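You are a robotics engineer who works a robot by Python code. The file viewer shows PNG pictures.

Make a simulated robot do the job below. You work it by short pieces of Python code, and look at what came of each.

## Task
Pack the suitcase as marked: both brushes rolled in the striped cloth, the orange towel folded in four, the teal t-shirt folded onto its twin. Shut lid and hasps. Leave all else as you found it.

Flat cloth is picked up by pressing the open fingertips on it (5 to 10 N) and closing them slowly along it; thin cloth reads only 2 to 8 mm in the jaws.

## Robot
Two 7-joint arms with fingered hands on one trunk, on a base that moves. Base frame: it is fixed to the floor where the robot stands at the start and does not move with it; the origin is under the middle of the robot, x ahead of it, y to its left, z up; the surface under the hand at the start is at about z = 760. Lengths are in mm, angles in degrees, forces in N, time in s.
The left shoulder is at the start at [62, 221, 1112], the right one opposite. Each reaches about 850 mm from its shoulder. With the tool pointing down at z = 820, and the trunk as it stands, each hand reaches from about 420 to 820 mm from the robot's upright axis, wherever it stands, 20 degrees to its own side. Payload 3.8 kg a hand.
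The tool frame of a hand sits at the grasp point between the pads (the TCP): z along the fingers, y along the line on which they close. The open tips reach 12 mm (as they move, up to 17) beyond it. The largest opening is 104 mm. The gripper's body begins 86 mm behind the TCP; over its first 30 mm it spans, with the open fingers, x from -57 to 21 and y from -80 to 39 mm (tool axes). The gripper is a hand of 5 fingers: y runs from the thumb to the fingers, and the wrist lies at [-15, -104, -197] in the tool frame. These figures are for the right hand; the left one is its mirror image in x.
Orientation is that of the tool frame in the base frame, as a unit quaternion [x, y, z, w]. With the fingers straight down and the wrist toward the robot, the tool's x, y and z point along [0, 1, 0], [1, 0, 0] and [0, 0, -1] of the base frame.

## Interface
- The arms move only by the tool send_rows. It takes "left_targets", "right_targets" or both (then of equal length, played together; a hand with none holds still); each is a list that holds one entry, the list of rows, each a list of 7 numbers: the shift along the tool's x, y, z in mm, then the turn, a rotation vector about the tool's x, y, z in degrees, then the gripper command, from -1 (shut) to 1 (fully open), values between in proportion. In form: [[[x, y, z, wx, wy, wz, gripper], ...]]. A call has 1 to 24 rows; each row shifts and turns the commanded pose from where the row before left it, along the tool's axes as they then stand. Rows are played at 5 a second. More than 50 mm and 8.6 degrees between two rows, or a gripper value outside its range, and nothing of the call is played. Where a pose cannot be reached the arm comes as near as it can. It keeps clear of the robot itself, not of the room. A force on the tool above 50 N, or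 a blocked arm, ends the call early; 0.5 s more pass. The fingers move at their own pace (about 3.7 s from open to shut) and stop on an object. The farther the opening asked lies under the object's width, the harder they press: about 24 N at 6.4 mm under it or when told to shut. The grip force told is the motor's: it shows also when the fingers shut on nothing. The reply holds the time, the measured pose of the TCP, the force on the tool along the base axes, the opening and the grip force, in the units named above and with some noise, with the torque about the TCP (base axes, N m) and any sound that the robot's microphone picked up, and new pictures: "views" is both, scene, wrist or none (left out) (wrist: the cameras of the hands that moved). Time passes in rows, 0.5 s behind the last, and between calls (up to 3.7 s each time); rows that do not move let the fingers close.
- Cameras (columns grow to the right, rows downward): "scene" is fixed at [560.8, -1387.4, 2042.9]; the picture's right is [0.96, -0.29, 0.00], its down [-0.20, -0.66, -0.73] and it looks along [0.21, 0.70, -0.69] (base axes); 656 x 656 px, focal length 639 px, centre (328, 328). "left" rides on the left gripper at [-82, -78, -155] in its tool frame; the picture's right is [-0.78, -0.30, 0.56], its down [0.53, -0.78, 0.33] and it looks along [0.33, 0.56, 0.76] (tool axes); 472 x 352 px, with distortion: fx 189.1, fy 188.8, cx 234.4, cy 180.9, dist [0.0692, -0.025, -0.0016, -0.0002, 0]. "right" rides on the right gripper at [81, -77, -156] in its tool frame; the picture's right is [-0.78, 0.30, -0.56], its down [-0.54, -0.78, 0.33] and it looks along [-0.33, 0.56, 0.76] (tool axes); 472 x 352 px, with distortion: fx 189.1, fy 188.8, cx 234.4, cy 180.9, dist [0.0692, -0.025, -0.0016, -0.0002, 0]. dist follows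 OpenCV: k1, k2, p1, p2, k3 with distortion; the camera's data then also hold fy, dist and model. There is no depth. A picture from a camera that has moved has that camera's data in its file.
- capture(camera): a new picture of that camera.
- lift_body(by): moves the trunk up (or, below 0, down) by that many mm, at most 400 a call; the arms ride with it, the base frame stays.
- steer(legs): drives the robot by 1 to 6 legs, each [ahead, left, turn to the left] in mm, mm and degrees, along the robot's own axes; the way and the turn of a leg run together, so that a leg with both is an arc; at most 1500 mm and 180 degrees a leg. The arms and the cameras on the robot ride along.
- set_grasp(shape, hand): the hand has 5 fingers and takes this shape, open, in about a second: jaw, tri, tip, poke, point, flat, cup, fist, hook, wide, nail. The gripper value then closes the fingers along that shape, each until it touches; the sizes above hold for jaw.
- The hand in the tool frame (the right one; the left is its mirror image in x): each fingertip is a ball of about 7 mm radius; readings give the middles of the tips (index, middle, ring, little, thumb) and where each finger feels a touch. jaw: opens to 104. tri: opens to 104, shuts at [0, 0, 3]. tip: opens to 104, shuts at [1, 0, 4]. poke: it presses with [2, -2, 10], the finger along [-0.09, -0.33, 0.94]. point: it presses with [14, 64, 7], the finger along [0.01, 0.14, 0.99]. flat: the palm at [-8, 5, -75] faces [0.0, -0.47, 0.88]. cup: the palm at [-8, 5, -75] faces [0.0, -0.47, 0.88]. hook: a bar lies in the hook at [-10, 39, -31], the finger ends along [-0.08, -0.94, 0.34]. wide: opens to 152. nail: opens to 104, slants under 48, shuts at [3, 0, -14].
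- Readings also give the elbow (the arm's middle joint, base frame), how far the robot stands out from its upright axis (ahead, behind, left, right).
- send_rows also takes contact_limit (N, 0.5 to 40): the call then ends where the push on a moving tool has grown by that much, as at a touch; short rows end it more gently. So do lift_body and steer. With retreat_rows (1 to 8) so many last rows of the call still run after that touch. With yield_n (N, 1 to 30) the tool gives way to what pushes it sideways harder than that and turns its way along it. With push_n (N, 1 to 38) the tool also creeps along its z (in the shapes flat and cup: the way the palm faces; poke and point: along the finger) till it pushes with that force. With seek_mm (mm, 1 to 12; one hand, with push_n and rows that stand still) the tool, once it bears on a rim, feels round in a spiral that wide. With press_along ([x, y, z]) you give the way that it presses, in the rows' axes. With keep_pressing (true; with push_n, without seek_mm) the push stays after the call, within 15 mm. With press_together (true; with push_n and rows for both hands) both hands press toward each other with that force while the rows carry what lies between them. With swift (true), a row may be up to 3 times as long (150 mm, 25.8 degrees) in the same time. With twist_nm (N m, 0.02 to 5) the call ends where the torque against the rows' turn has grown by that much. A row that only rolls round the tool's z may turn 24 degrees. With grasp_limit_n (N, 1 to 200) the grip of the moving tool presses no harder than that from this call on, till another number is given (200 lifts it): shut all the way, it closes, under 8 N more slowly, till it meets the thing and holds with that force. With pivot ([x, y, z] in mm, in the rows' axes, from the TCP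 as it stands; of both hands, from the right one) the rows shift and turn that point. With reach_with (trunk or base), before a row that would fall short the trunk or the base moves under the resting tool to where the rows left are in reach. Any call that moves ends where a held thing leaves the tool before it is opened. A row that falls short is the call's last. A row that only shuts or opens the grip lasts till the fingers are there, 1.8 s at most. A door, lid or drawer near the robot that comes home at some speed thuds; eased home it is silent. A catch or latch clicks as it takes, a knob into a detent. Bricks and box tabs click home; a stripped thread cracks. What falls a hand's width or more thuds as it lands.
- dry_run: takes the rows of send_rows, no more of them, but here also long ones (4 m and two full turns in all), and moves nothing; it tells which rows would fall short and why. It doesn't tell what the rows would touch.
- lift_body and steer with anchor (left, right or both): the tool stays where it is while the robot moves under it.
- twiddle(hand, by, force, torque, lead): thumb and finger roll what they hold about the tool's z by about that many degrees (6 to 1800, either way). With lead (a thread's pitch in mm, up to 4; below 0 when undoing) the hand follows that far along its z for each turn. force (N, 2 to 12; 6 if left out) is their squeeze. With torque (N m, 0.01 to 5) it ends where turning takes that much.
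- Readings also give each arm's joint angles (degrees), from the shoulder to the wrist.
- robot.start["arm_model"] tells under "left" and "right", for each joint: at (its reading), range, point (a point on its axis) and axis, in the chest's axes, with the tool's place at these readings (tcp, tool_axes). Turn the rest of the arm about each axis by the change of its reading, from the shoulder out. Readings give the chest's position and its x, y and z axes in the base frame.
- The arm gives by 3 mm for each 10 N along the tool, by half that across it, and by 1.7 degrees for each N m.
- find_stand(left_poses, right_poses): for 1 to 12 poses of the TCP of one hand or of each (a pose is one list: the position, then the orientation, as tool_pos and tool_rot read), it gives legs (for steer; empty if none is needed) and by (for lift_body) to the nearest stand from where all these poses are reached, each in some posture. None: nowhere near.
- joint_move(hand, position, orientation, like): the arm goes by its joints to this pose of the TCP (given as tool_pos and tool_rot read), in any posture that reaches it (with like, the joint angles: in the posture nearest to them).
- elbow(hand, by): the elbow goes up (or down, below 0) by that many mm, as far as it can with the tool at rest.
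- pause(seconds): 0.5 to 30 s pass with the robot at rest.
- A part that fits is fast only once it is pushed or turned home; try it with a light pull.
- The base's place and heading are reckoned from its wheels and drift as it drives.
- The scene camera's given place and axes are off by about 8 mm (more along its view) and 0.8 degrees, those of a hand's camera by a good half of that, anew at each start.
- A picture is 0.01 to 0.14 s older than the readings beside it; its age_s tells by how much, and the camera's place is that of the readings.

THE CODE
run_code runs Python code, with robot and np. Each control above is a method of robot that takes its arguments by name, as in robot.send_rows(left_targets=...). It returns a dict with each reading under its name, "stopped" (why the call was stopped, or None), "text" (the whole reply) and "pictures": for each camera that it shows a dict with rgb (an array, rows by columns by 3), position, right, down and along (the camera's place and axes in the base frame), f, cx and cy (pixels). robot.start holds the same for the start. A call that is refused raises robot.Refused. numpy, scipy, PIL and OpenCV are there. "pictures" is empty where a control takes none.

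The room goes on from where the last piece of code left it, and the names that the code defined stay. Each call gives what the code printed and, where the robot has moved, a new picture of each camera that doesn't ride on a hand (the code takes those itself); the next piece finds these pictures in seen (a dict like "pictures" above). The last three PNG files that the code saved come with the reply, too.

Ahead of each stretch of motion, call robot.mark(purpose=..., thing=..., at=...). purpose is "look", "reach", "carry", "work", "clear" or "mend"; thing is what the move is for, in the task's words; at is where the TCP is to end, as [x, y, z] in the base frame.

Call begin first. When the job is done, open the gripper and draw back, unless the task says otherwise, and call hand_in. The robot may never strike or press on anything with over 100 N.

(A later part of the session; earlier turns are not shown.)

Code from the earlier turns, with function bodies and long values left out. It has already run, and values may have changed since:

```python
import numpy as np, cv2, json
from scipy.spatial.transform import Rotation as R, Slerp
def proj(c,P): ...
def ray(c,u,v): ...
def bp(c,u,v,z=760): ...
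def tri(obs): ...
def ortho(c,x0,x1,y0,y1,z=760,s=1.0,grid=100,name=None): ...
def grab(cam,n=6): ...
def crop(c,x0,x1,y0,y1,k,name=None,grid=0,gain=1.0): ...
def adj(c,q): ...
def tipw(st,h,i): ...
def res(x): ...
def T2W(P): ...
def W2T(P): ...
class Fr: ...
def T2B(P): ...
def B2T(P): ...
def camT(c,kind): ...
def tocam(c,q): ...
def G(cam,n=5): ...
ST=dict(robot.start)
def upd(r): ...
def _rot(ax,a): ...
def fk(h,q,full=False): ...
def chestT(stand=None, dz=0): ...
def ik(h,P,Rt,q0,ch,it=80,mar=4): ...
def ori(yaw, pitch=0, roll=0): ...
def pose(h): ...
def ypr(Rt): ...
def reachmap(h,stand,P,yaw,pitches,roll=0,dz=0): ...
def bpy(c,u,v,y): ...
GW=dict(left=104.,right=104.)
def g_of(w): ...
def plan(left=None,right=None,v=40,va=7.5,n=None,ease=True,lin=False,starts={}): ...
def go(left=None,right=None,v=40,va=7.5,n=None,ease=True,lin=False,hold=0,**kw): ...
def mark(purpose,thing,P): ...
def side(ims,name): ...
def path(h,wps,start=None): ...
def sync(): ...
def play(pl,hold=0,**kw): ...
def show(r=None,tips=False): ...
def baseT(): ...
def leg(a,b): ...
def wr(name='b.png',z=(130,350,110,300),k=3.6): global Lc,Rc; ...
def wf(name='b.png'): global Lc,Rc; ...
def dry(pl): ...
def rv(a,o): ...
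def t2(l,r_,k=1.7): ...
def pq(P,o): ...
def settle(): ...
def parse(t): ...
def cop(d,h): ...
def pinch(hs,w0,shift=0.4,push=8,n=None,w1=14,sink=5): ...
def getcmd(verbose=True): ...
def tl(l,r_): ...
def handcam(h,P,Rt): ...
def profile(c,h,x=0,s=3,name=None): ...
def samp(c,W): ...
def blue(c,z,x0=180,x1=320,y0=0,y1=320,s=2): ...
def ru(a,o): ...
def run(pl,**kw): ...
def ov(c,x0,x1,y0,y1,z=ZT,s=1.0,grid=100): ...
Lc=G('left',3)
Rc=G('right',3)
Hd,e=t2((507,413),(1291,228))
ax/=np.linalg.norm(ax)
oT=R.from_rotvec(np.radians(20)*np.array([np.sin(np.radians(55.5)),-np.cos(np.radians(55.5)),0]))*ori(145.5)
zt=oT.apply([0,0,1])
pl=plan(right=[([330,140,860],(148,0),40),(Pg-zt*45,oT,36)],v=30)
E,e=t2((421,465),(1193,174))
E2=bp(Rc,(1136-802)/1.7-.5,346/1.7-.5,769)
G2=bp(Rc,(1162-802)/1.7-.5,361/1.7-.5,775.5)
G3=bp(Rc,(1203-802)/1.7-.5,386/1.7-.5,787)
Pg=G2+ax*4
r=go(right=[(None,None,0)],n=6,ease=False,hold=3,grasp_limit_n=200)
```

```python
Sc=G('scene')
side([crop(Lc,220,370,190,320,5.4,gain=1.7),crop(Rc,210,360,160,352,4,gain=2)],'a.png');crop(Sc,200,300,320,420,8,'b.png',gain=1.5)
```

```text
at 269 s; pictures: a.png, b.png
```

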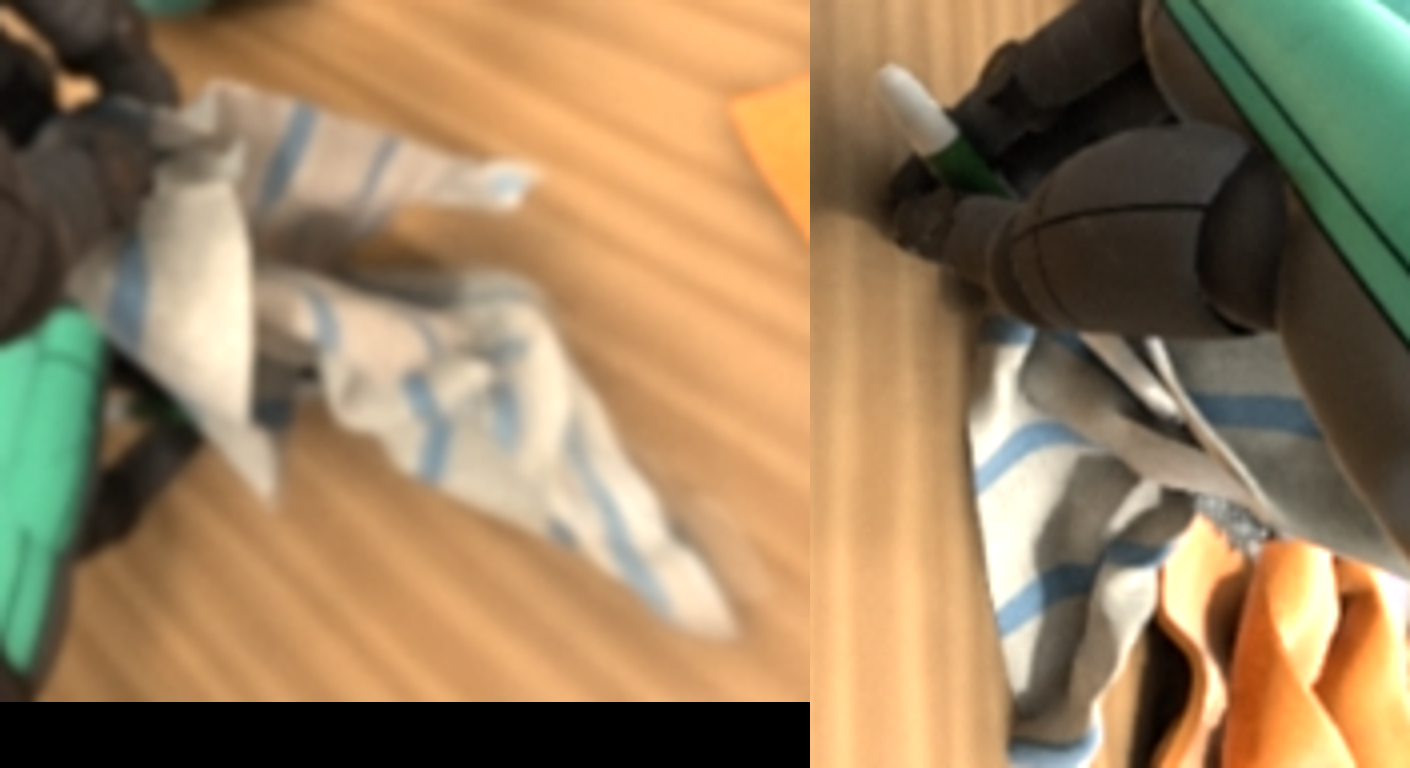

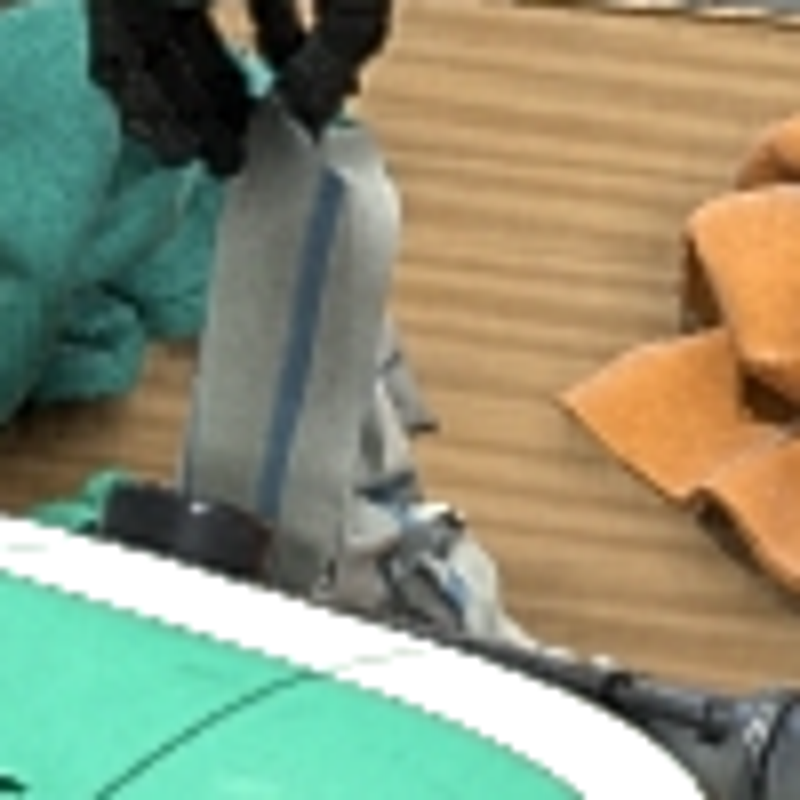

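```python
sync();getcmd(False)
mark('mend','toothbrush',[222,196,762])
r=go(right=[(None,None,34)],n=5)
r=go(right=[([218,188,825],(145,0),40)],v=14)
r=upd(robot.set_grasp(shape='nail',hand='right'));GW['right']=104
r=go(right=[([220,192,812],(145,0),26)],n=8,hold=1);show(r,True)
wf('b.png')
side([ortho(Lc,150,330,130,330,z=772,s=3.5,grid=20),ortho(Rc,150,330,130,330,z=772,s=3.5,grid=20)],'c.png')
```

```text
L [292.6 300.2 984.4] ypr [145.2   0.1  -0.1] w 0.6 gf 24.1 F [-0.2 -0.3 -0.3] q [113, 17, -98, 69, 67, -102, 105]
   tips [[-9.6, 9.5, 3.8], [12.5, 7.4, 3.6], [27.7, 2.1, -0.3], [43.2, 4.4, -12.5], [-0.8, -0.2, 0.6]]
R [221.3 193.1 811.2] ypr [144.9   0.1  -0. ] w 26.4 gf 0.1 F [-0.2 -0.2 -0.2] q [83, 2, -86, 72, 64, -52, 15]
   tips [[2.8, 19.7, -13.8], [-9.4, -4.2, -47.0], [-24.1, -7.3, -54.5], [-36.7, -8.3, -62.1], [2.6, -20.9, -15.3]]
t 282.8 stopped None {}
at 288 s; pictures: scene, b.png, c.png
```

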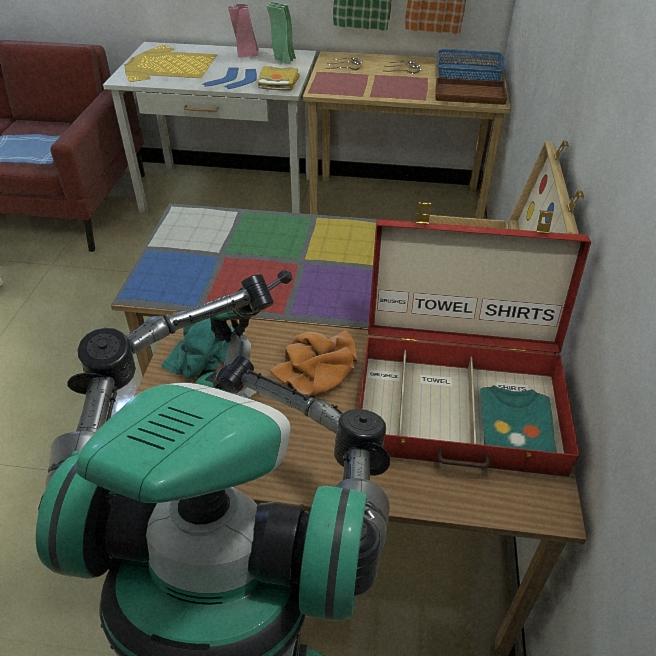

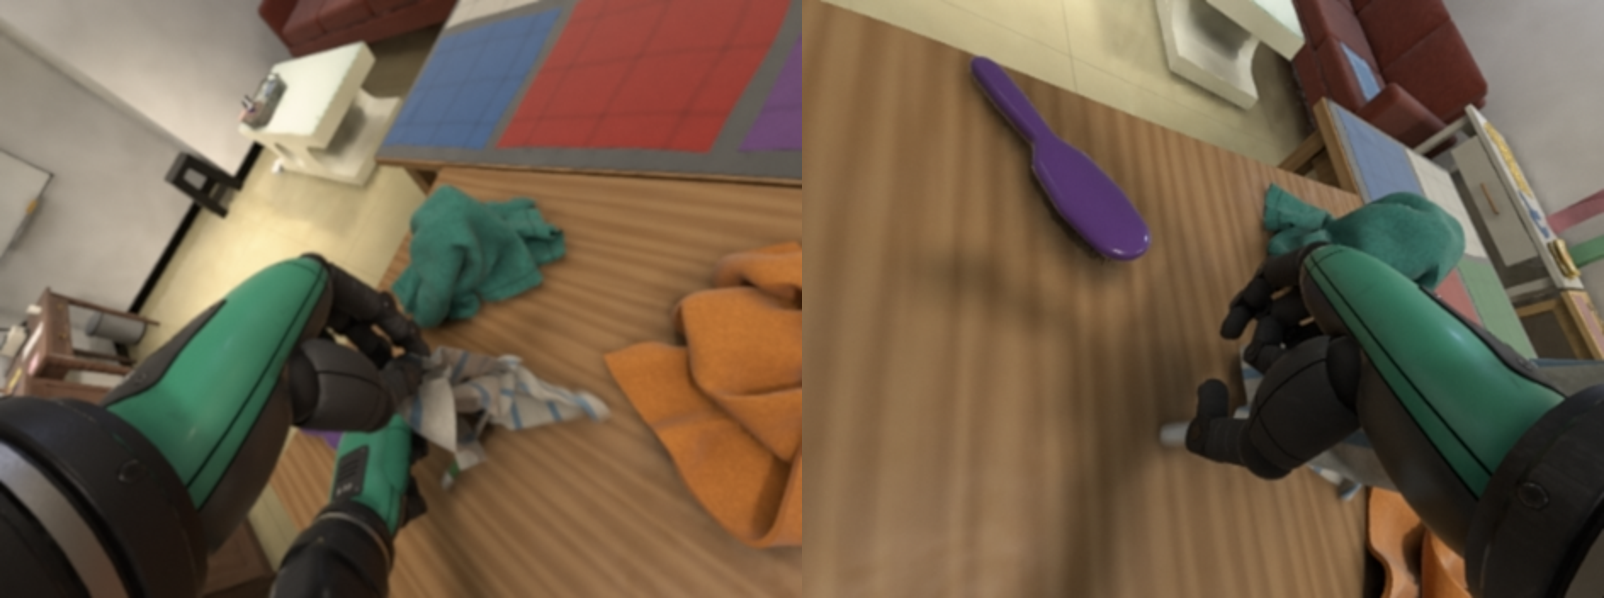

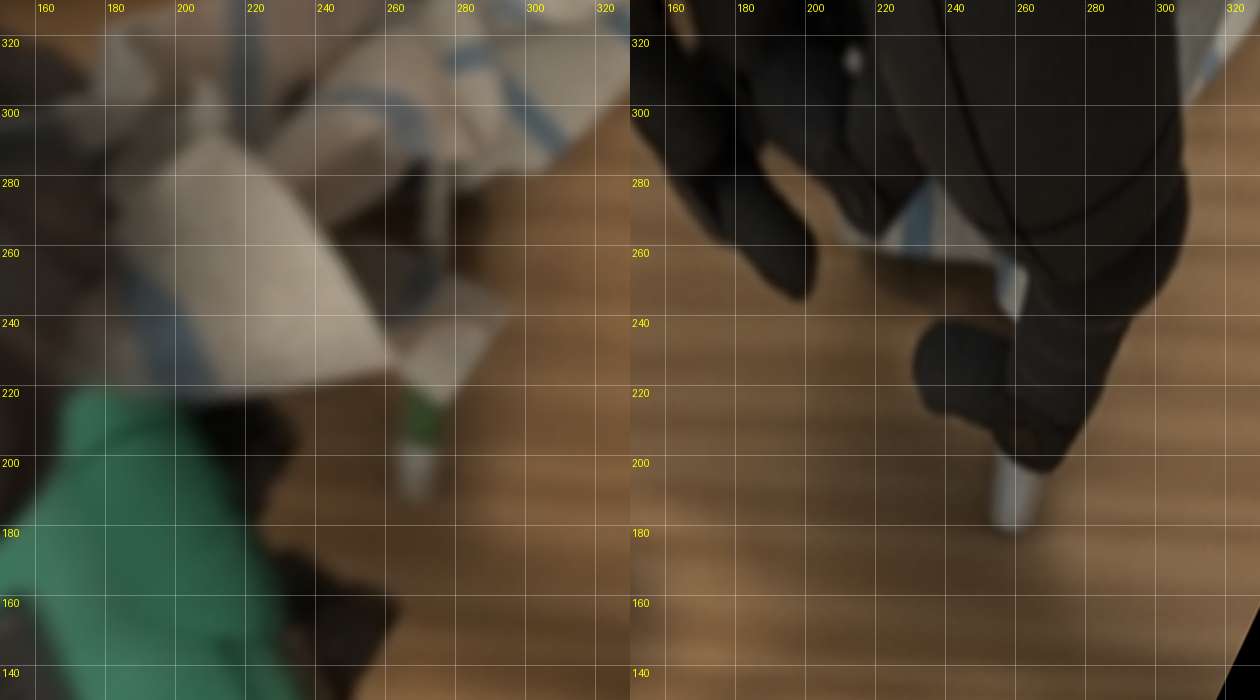

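```python
oN=ori(172);Pg=np.array([262.5,203.5,0])-oN.apply([2.7,0,0]);Pg[2]=760.5
mark('mend','toothbrush',Pg)
r=run(plan(right=[([255,192,795],oN,26),(Pg+[0,0,12],oN,26)],v=14))
r=go(right=[(Pg,oN,26)],v=4,contact_limit=2);show(r)
Rc=G('right',2);a=crop(Rc,180,330,150,300,5,gain=2)
r=go(right=[(None,None,0)],n=1,hold=3,grasp_limit_n=8);show(r,True)
Rc=G('right',2);side([a,crop(Rc,180,330,150,300,5,gain=2)],'a.png')
```

```text
L [292.7 300.1 984.3] ypr [145.2   0.1  -0.1] w 0.6 gf 24.3 F [ 0.1 -0.3 -0.8] q [113, 17, -98, 69, 67, -102, 105]
R [263.6 206.8 760. ] ypr [171.8   0.1  -0.1] w 26.4 gf 0.1 F [-0.2 -0.5  0.5] q [77, 2, -80, 56, 89, -54, -40]
t 291.9 stopped None {}
L [292.7 300.1 984.4] ypr [145.2   0.1  -0.1] w 0.6 gf 24.4 F [-0.  -0.2 -0.3] q [113, 17, -98, 69, 67, -102, 105]
   tips [[-9.6, 9.5, 3.8], [12.5, 7.4, 3.6], [27.7, 2.1, -0.3], [43.2, 4.4, -12.5], [-0.8, -0.2, 0.6]]
R [263.6 206.9 760.1] ypr [171.8   0.2   0. ] w 4.7 gf 7.7 F [-0.3 -0.3  0.5] q [77, 2, -80, 56, 89, -54, -40]
   tips [[3.7, 7.9, -13.3], [-7.8, -4.0, -55.9], [-24.4, -5.4, -64.8], [-35.7, -7.3, -69.1], [3.5, -12.2, -14.9]]
t 295.1 stopped None {'left_mean force': [-0.17, -0.25, -0.45], 'right_mean force': [-0.4, -0.42, 0.26], 'right_touch': [[4.2, 3.3, -12.9], None, None, None, [2.7, -6.7, -14.7]]}
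at 296 s; pictures: scene, a.png
```

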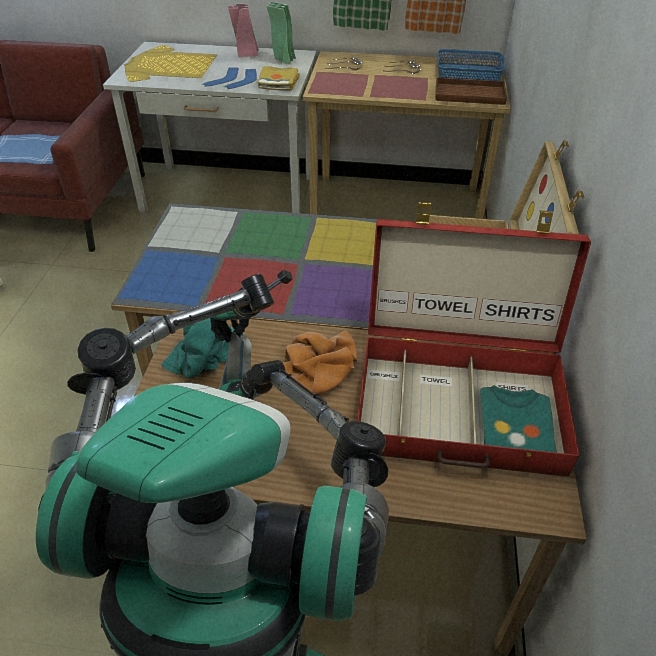

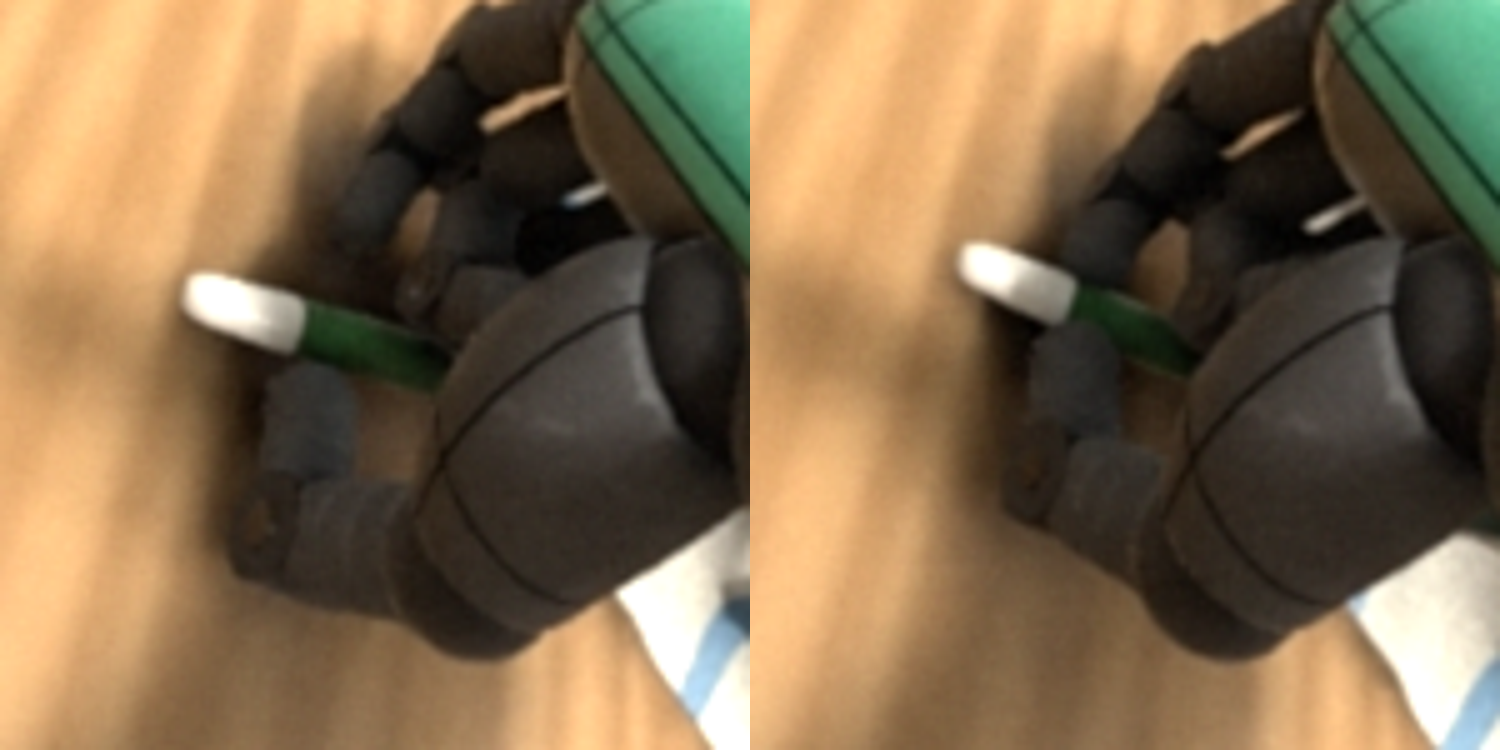

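```python
mark('mend','toothbrush',[246,70,765])
pl=plan(left=[([290,315,930],(130,10),0),([286,335,880],(115,20),0)],right=[([256,140,764],oN,0),([247,75,766],oN,0)],v=12,va=4)
r=run(pl,hold=2,grasp_limit_n=200 if False else 24) if False else None
r0=go(right=[(None,None,0)],n=1,grasp_limit_n=12)
pl=plan(left=[([290,315,930],(130,10),0),([286,335,880],(115,20),0)],right=[([256,140,764],oN,0),([247,75,766],oN,0)],v=12,va=4)
r=run(pl,hold=2);show(r)
wf('b.png');Sc=G('scene');crop(Sc,200,300,320,420,8,'a.png',gain=1.5)
```

```text
L [285.  334.8 879.8] ypr [115.   20.3  -0.1] w 0.6 gf 24.4 F [-0.4 -1.4 -0.2] q [107, 25, -112, 87, 38, -77, 105]
R [247.9  75.9 765.4] ypr [172.1   0.3   0.1] w 4.7 gf 11.3 F [ 0.   0.4 -0.3] q [76, 14, -88, 92, 71, -50, -8]
t 301.1 stopped None {'left_mean force': [-0.71, -1.15, -0.19], 'right_mean force': [0.25, 0.49, -0.27], 'right_touch': [[2.7, 4.4, -13.6], None, None, None, [2.4, -7.2, -15.9]]}
at 308 s; pictures: scene, b.png, a.png
```

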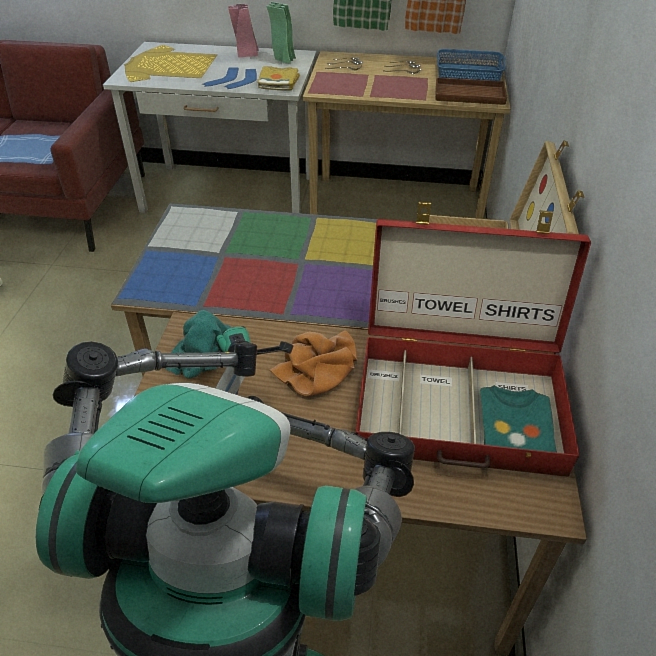

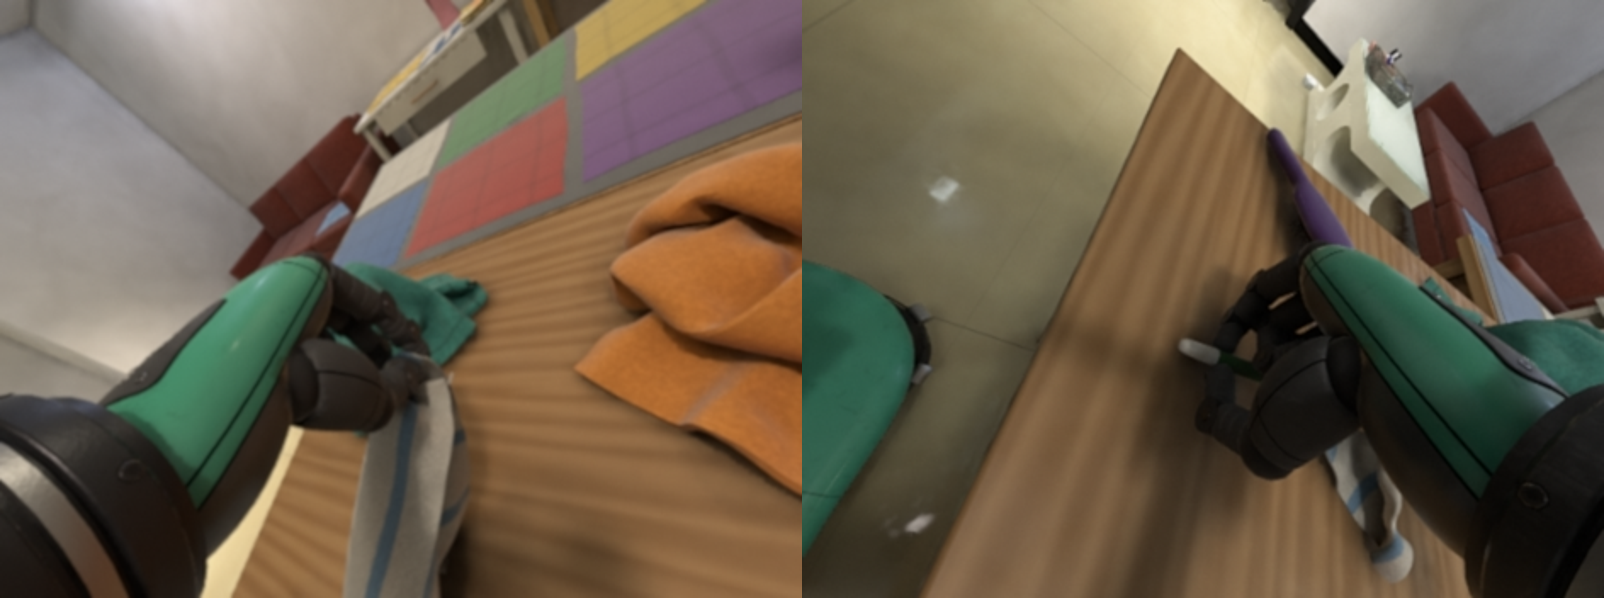

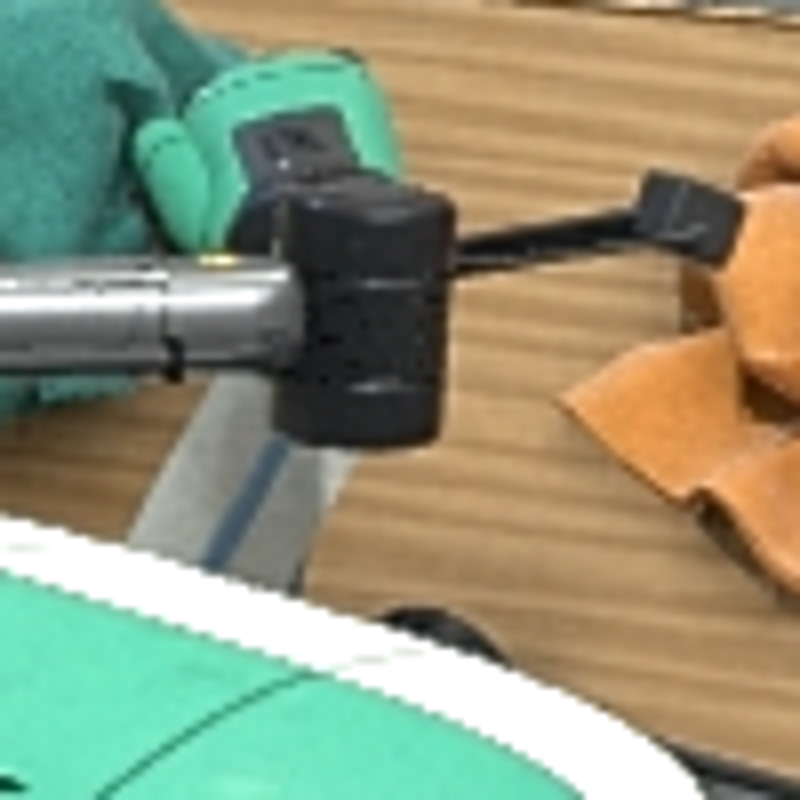

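```python
wf('w.png')
```

```text
at 316 s; pictures: w.png
```

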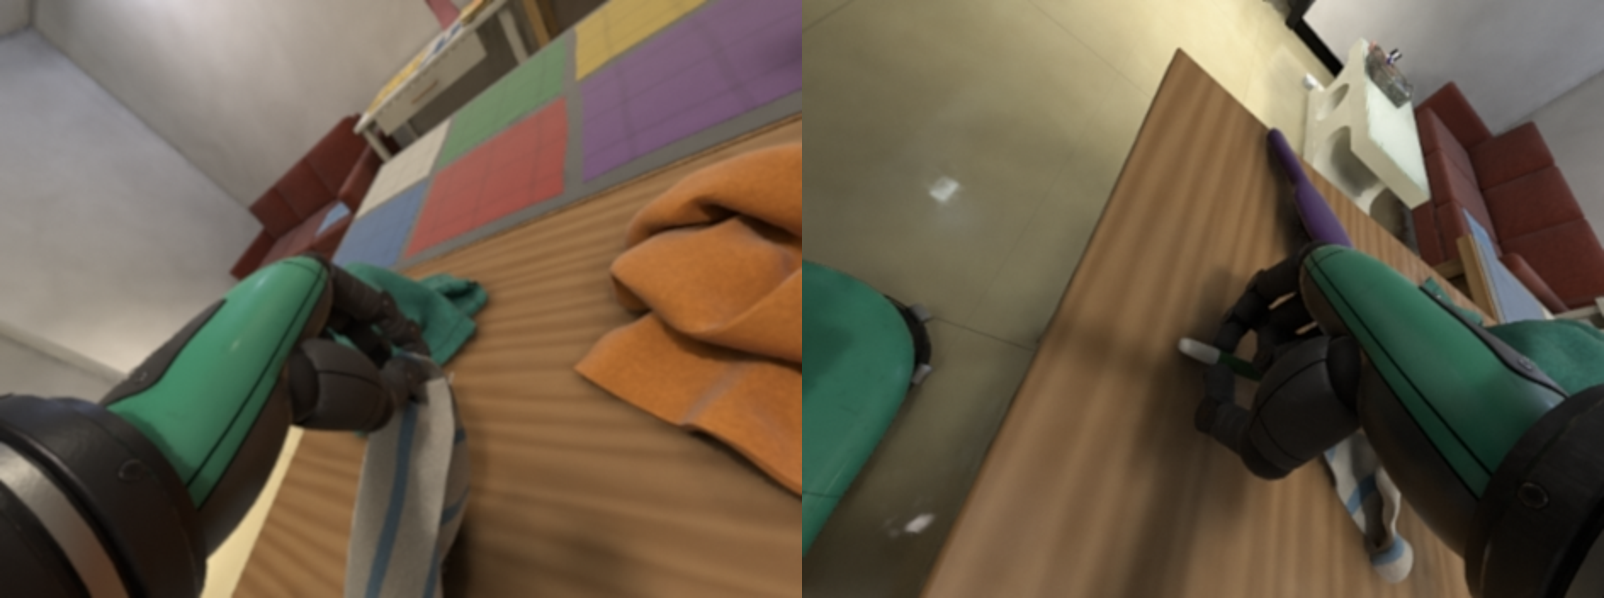

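```python
S=G('scene')
crop(S,130,530,200,520,3,'a.png')
show(None,True)
print(baseT())
print(ST['text'])
```

```text
L [285.  334.8 879.8] ypr [115.   20.3  -0.1] w 0.6 gf 24.4 F [-0.4 -1.4 -0.2] q [107, 25, -112, 87, 38, -77, 105]
   tips [[-9.6, 9.5, 3.8], [12.5, 7.4, 3.6], [27.7, 2.1, -0.3], [43.2, 4.4, -12.5], [-1.1, 0.1, -0.3]]
R [247.9  75.9 765.4] ypr [172.1   0.3   0.1] w 4.7 gf 11.3 F [ 0.   0.4 -0.3] q [76, 14, -88, 92, 71, -50, -8]
   tips [[3.7, 7.9, -13.3], [-7.8, -3.8, -57.8], [-25.8, -5.1, -65.7], [-37.6, -5.8, -71.1], [1.5, -12.4, -15.5]]
(np.float64(388.414196590931), np.float64(-347.5432872250048), np.float64(87.85))
clock: 301.1
left_tool_pos: [695.0, -235.3, 879.8]
left_tool_rot: [-0.005, 0.984, 0.176, 0.0]
left_contact_force: [-0.9, -1.1, -0.2]
left_mean force: [-0.71, -1.15, -0.19]
left_wrist_torque: [0.02, -0.04, -0.04]
left_width: 0.6
left_finger_force: 24.4
left_shape: jaw
left_fingertips: [[-9.6, 9.5, 3.8], [12.5, 7.4, 3.6], [27.7, 2.1, -0.3], [43.2, 4.4, -12.5], [-1.1, 0.1, -0.3]]
left_joint angles: [107.1, 25.1, -112.5, 86.9, 38.0, -77.1, 104.7]
left_elbow: [373.0, -451.9, 1133.0]
right_tool_pos: [554.0, -455.7, 765.4]
right_tool_rot: [-0.482, 0.876, 0.002, -0.002]
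right_contact_force: [0.2, 0.4, -0.3]
right_mean force: [0.25, 0.49, -0.27]
right_wrist_torque: [0.04, 0.02, -0.02]
right_width: 4.7
right_finger_force: 11.3
right_shape: nail
right_fingertips: [[3.7, 7.9, -13.3], [-7.8, -3.8, -57.8], [-25.8, -5.1, -65.7], [-37.6, -5.8, -71.1], [1.5, -12.4, -15.5]]
right_touch: [[2.7, 4.4, -13.6], -, -, -, [2.4, -7.2, -15.9]]
right_joint angles: [75.9, 14.2, -88.1, 92.1, 71.1, -49.7, -8.1]
right_elbow: [890.0, -724.9, 993.0]
left joints allow a turn about the tool's z of: [70.0, -80.0]
right joints allow a turn about the tool's z of: [140.0, -30.0]
trunk travel left (down, up): [-194.0, 263.0]
robot x, y, heading: [506.7, -899.3, 63.4]
stands out: [710.0, 370.0, 400.0, 340.0]
chest position: [517.3, -876.9, 1119.2]
chest axes: [[0.4423, 0.8785, -0.1805], [-0.8932, 0.4497, -0.0001], [0.0811, 0.1613, 0.9836]]
at 322 s; pictures: a.png
```

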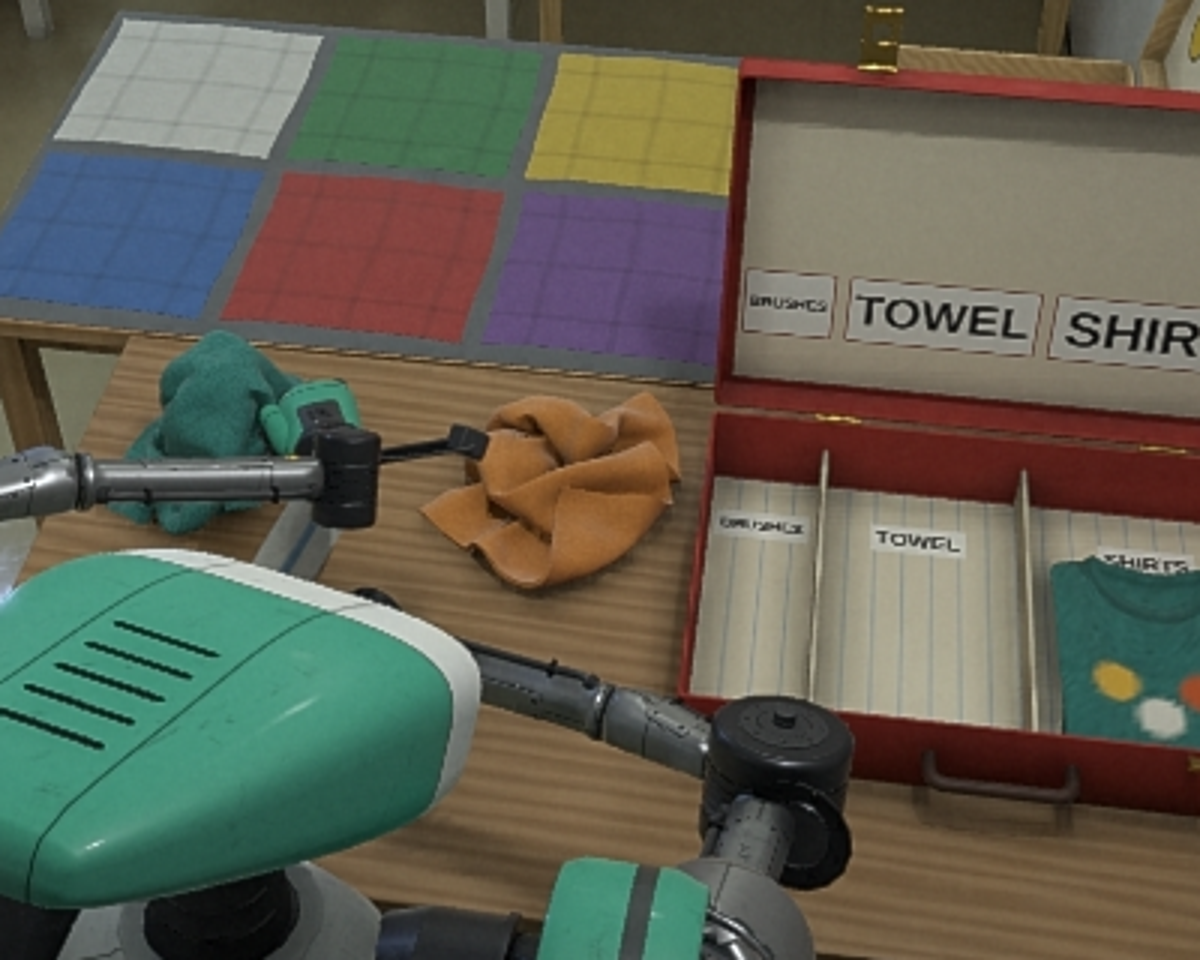

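```python
getcmd()
mark('mend','toothbrush',[243,41,768])
r=go(right=[((243,41,768),None,GW['right'])],v=7,contact_limit=6,hold=2)
show(r);wf('w.png')
```

```text
left cmd [286.1 335.2 879.7] [115.  20.   0.] tracked [286. 335. 880.] meas [285.  334.8 879.8]
right cmd [247.1  74.  764.9] [172.  -0.   0.] tracked [247.  75. 766.] meas [247.9  75.9 765.4]
!! off by right [1.7 2.3 0.6]
L [285.2 334.1 879.4] ypr [115.   20.1   0. ] w 0.6 gf 23.8 F [-0.6 -3.3 -0.9] q [107, 25, -112, 87, 38, -77, 105]
R [244.7  43.3 768.6] ypr [171.9  -0.1  -0.1] w 4.0 gf 12.2 F [0.4 2.3 0.3] q [76, 15, -90, 99, 66, -50, 0]
t 326.2 stopped None {'left_mean force': [-1.95, -2.9, -0.87], 'right_mean force': [1.15, 2.09, 0.41], 'right_touch': [[6.8, 3.6, -12.8], None, None, None, [4.7, -8.0, -14.7]]}
at 331 s; pictures: scene, w.png
```

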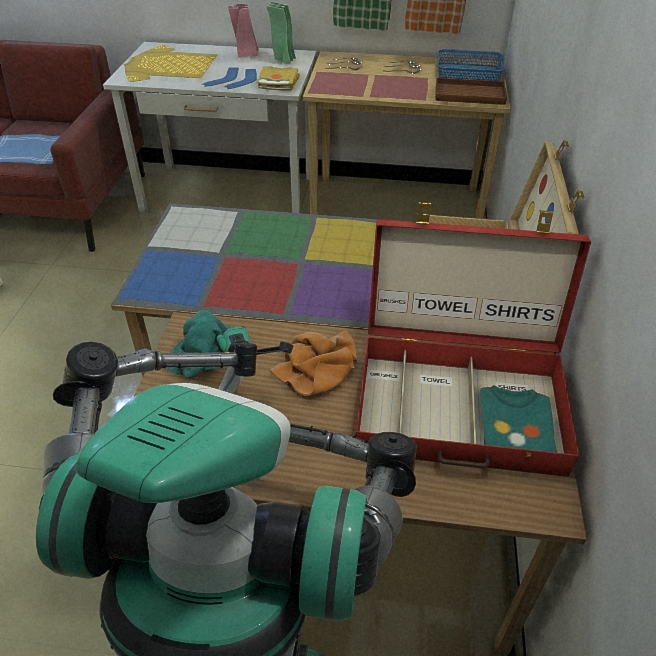

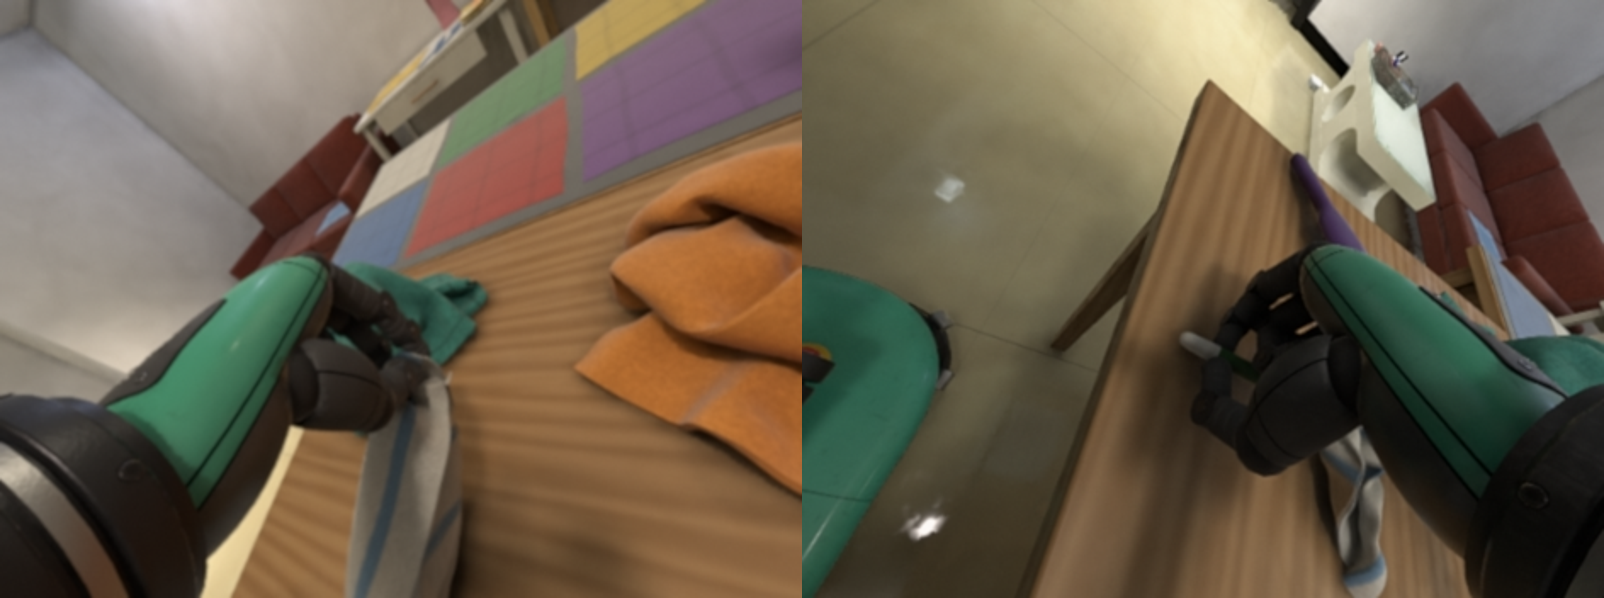

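```python
mark('mend','striped cloth',[290,355,895])
r=go(left=[((290,355,895),None,GW['left'])],v=6,contact_limit=6,hold=2)
show(r);wf('w.png')
```

```text
L [289.  354.6 895.1] ypr [115.1  19.9   0.1] w 0.6 gf 23.8 F [-0.7 -4.4 -1.3] q [107, 23, -111, 81, 40, -76, 101]
R [244.7  44.2 768.8] ypr [171.9  -0.1  -0.1] w 3.4 gf 12.1 F [0.4 3.2 0.7] q [76, 15, -90, 98, 66, -50, 0]
t 333.0 stopped None {'left_mean force': [-2.31, -3.43, -1.21], 'right_mean force': [1.57, 2.66, 0.74], 'right_touch': [[3.3, 2.9, -12.8], None, None, None, [2.9, -6.1, -15.4]]}
at 336 s; pictures: scene, w.png
```

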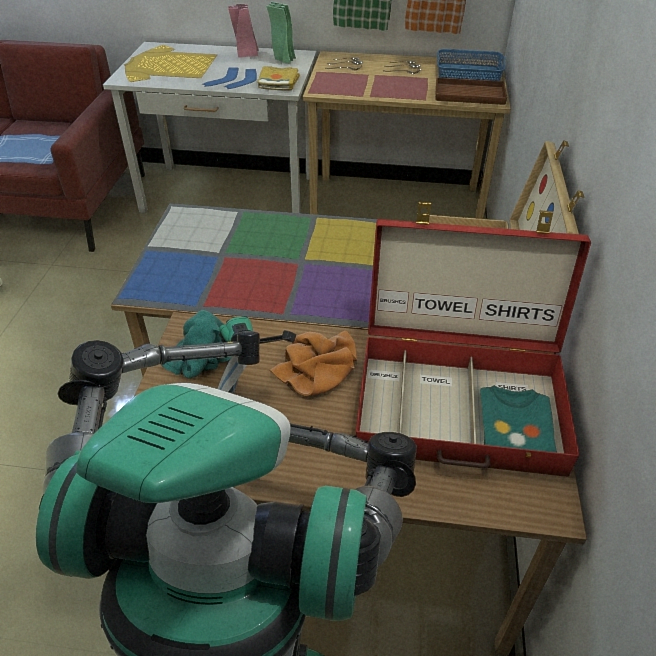

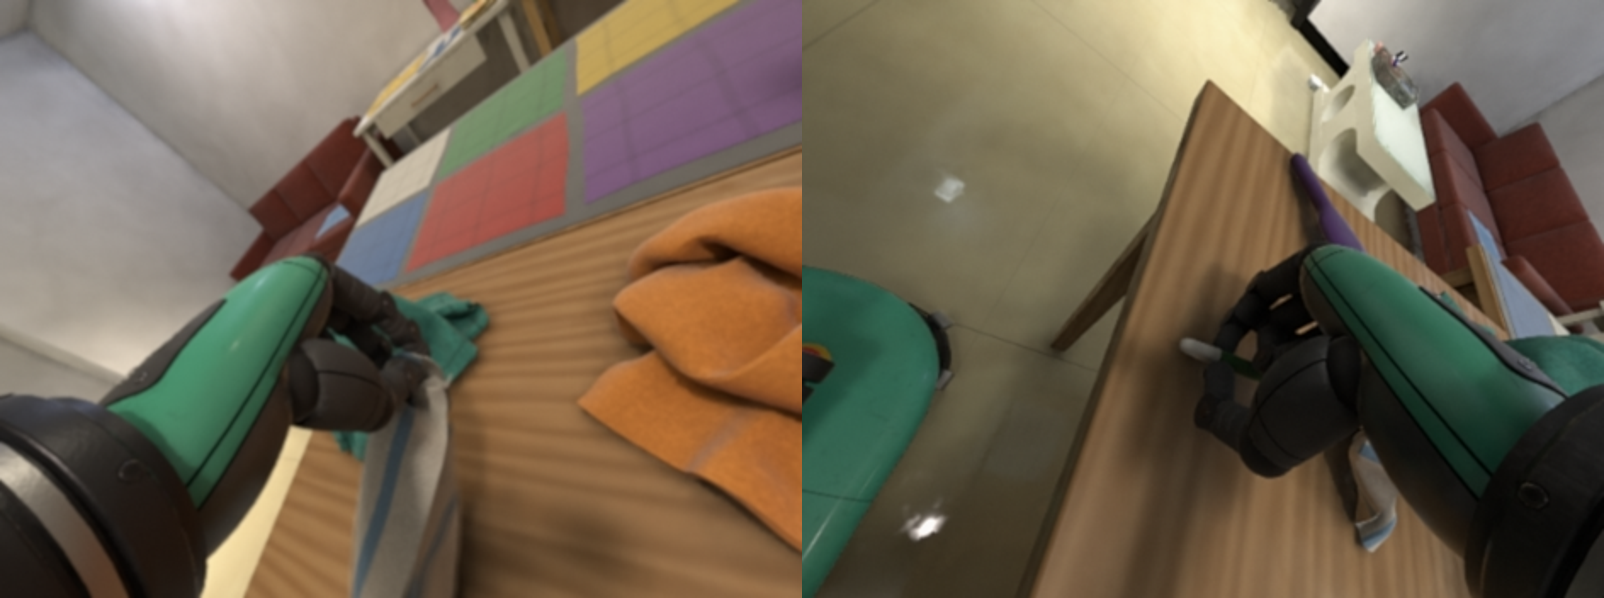

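```python
mark('mend','striped cloth',[298,382,905])
r=go(left=[((298,382,905),None,GW['left'])],v=6,contact_limit=5,hold=2)
show(r);wf('w.png')
```

```text
L [296.7 376.5 903.3] ypr [115.1  19.7  -0. ] w 0.3 gf 24.6 F [-0.7 -0.4 -0.1] q [107, 19, -110, 74, 42, -73, 97]
R [244.5  45.3 768.7] ypr [171.9  -0.1   0.1] w 3.7 gf 12.0 F [ 0.2 -0.1 -0.4] q [76, 15, -90, 98, 67, -50, -1]
t 338.3 stopped stopped in row 7 (left hand): the force on the tool changed by as much as was asked; the commanded pose now lies on the row's line, as far along as the tool got {'right_touch': [[3.4, 1.1, -14.3], None, None, None, [2.8, -6.9, -15.7]]}
at 339 s; pictures: scene, w.png
```

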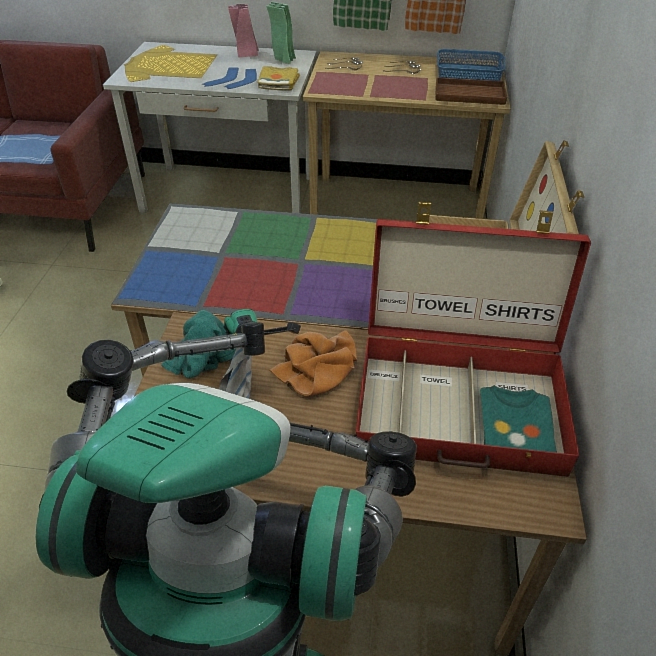

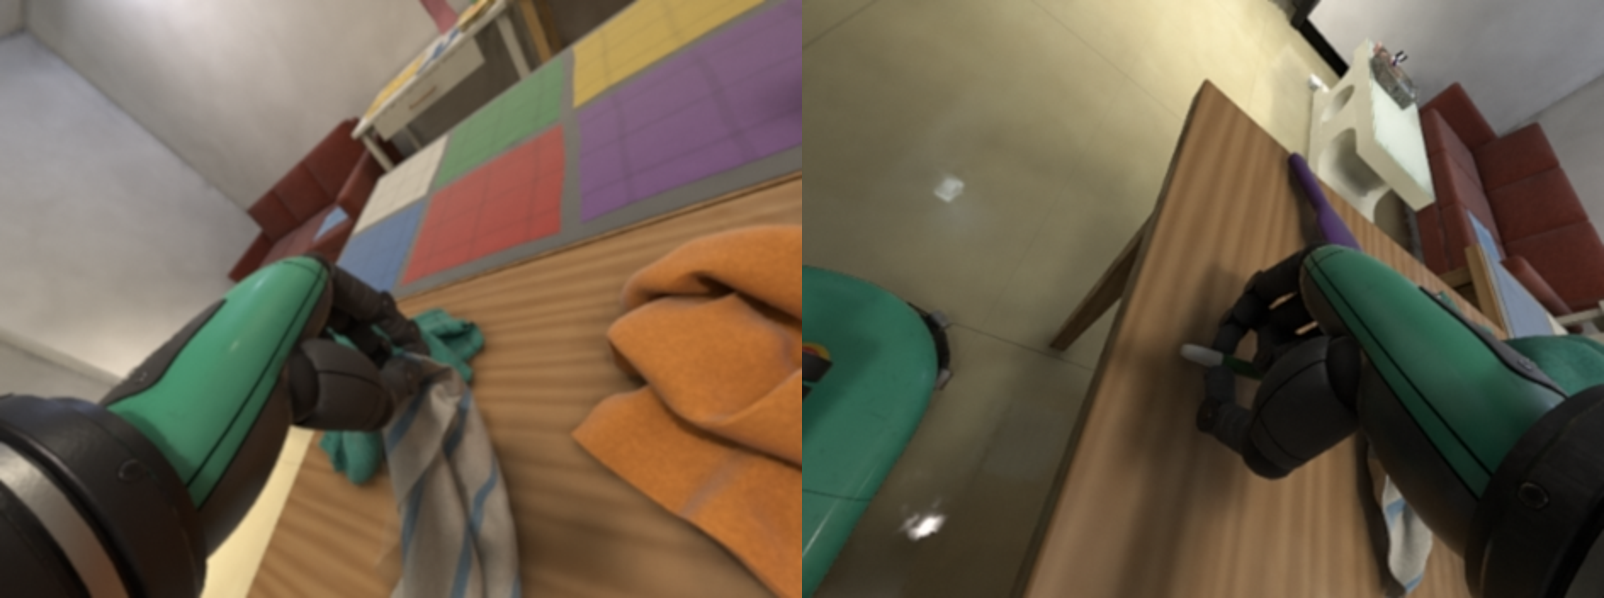

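```python
getcmd()
pl=plan(right=[((330,40,782),(150,0),GW['right']),((450,45,785),(115,0),GW['right']),((590,55,772),(98,0),GW['right'])],v=35,va=7)
print(dry(pl)[:300], len(pl['right']['rows']))
mark('mend','toothbrush',[590,55,760])
r=run(pl)
show(r);wf('w.png')
```

```text
left cmd [296.9 376.4 902.6] [115.1  19.8   0. ] tracked [296.7 376.5 903.3] meas [296.7 376.5 903.3]
right cmd [244.   45.2 768.9] [171.9  -0.1  -0.1] tracked [243.  41. 768.] meas [244.5  45.3 768.7]
every row is in reach 14
L [296.8 375.9 902.9] ypr [115.1  19.7   0.1] w 0.3 gf 24.0 F [-0.5 -0.7 -0.1] q [107, 19, -110, 74, 42, -73, 98]
R [589.9  55.3 772.3] ypr [98.1  0.1  0.1] w 2.5 gf 11.3 F [-0.4 -0.3 -0.7] q [61, 75, -80, 137, 28, -59, 67]
t 343.2 stopped None {'right_touch': [[3.6, 2.1, -14.0], None, None, None, [4.1, -6.0, -15.0]]}
at 343 s; pictures: scene, w.png
```

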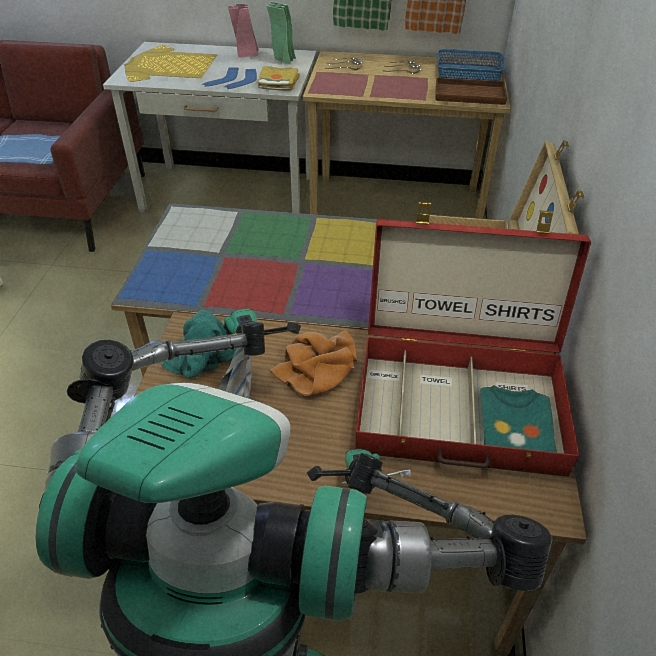

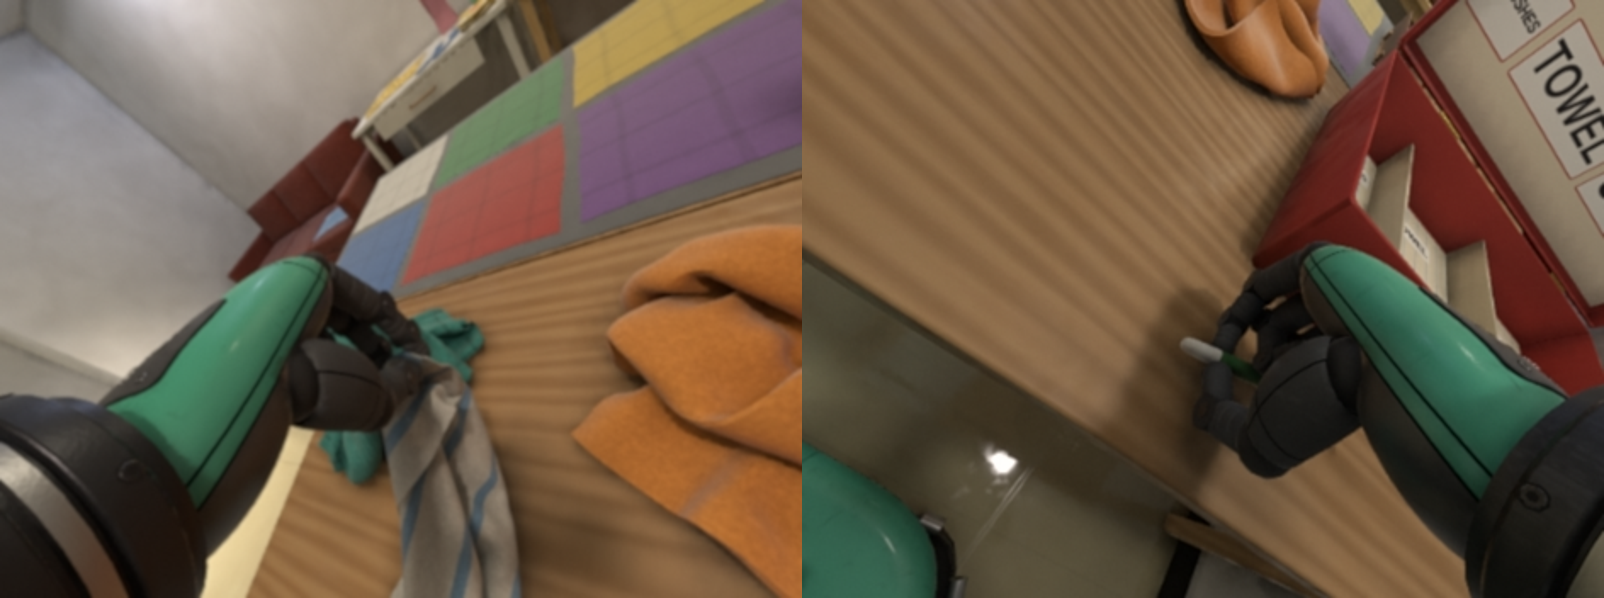

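```python
r=go(right=[((590,55,759),None,GW['right'])],n=2)
r=go(right=[(None,None,24)],n=1,hold=1)
mark('clear','toothbrush',[570,65,830])
r=go(right=[((588,56,790),(98,0),24),((560,70,835),(115,0),24)],v=35)
r=upd(robot.set_grasp(shape='jaw',hand='right'));GW['right']=104
mark('mend','striped cloth',[450,130,890])
r=run(plan(right=[((450,130,890),(160,0),66)],v=35,va=8),grasp_limit_n=200)
show(r);wf('w.png')
```

```text
L [296.8 375.7 903.1] ypr [115.2  19.7   0.1] w 0.3 gf 24.2 F [-0.4 -0.6 -0.1] q [107, 19, -110, 74, 42, -73, 98]
R [449.9 130.2 890.3] ypr [160.2   0.1   0.2] w 71.0 gf 14.0 F [-0.2 -0.8 -0.5] q [83, 47, -74, 110, 88, -61, -14]
t 350.7 stopped None {}
at 351 s; pictures: scene, w.png
```

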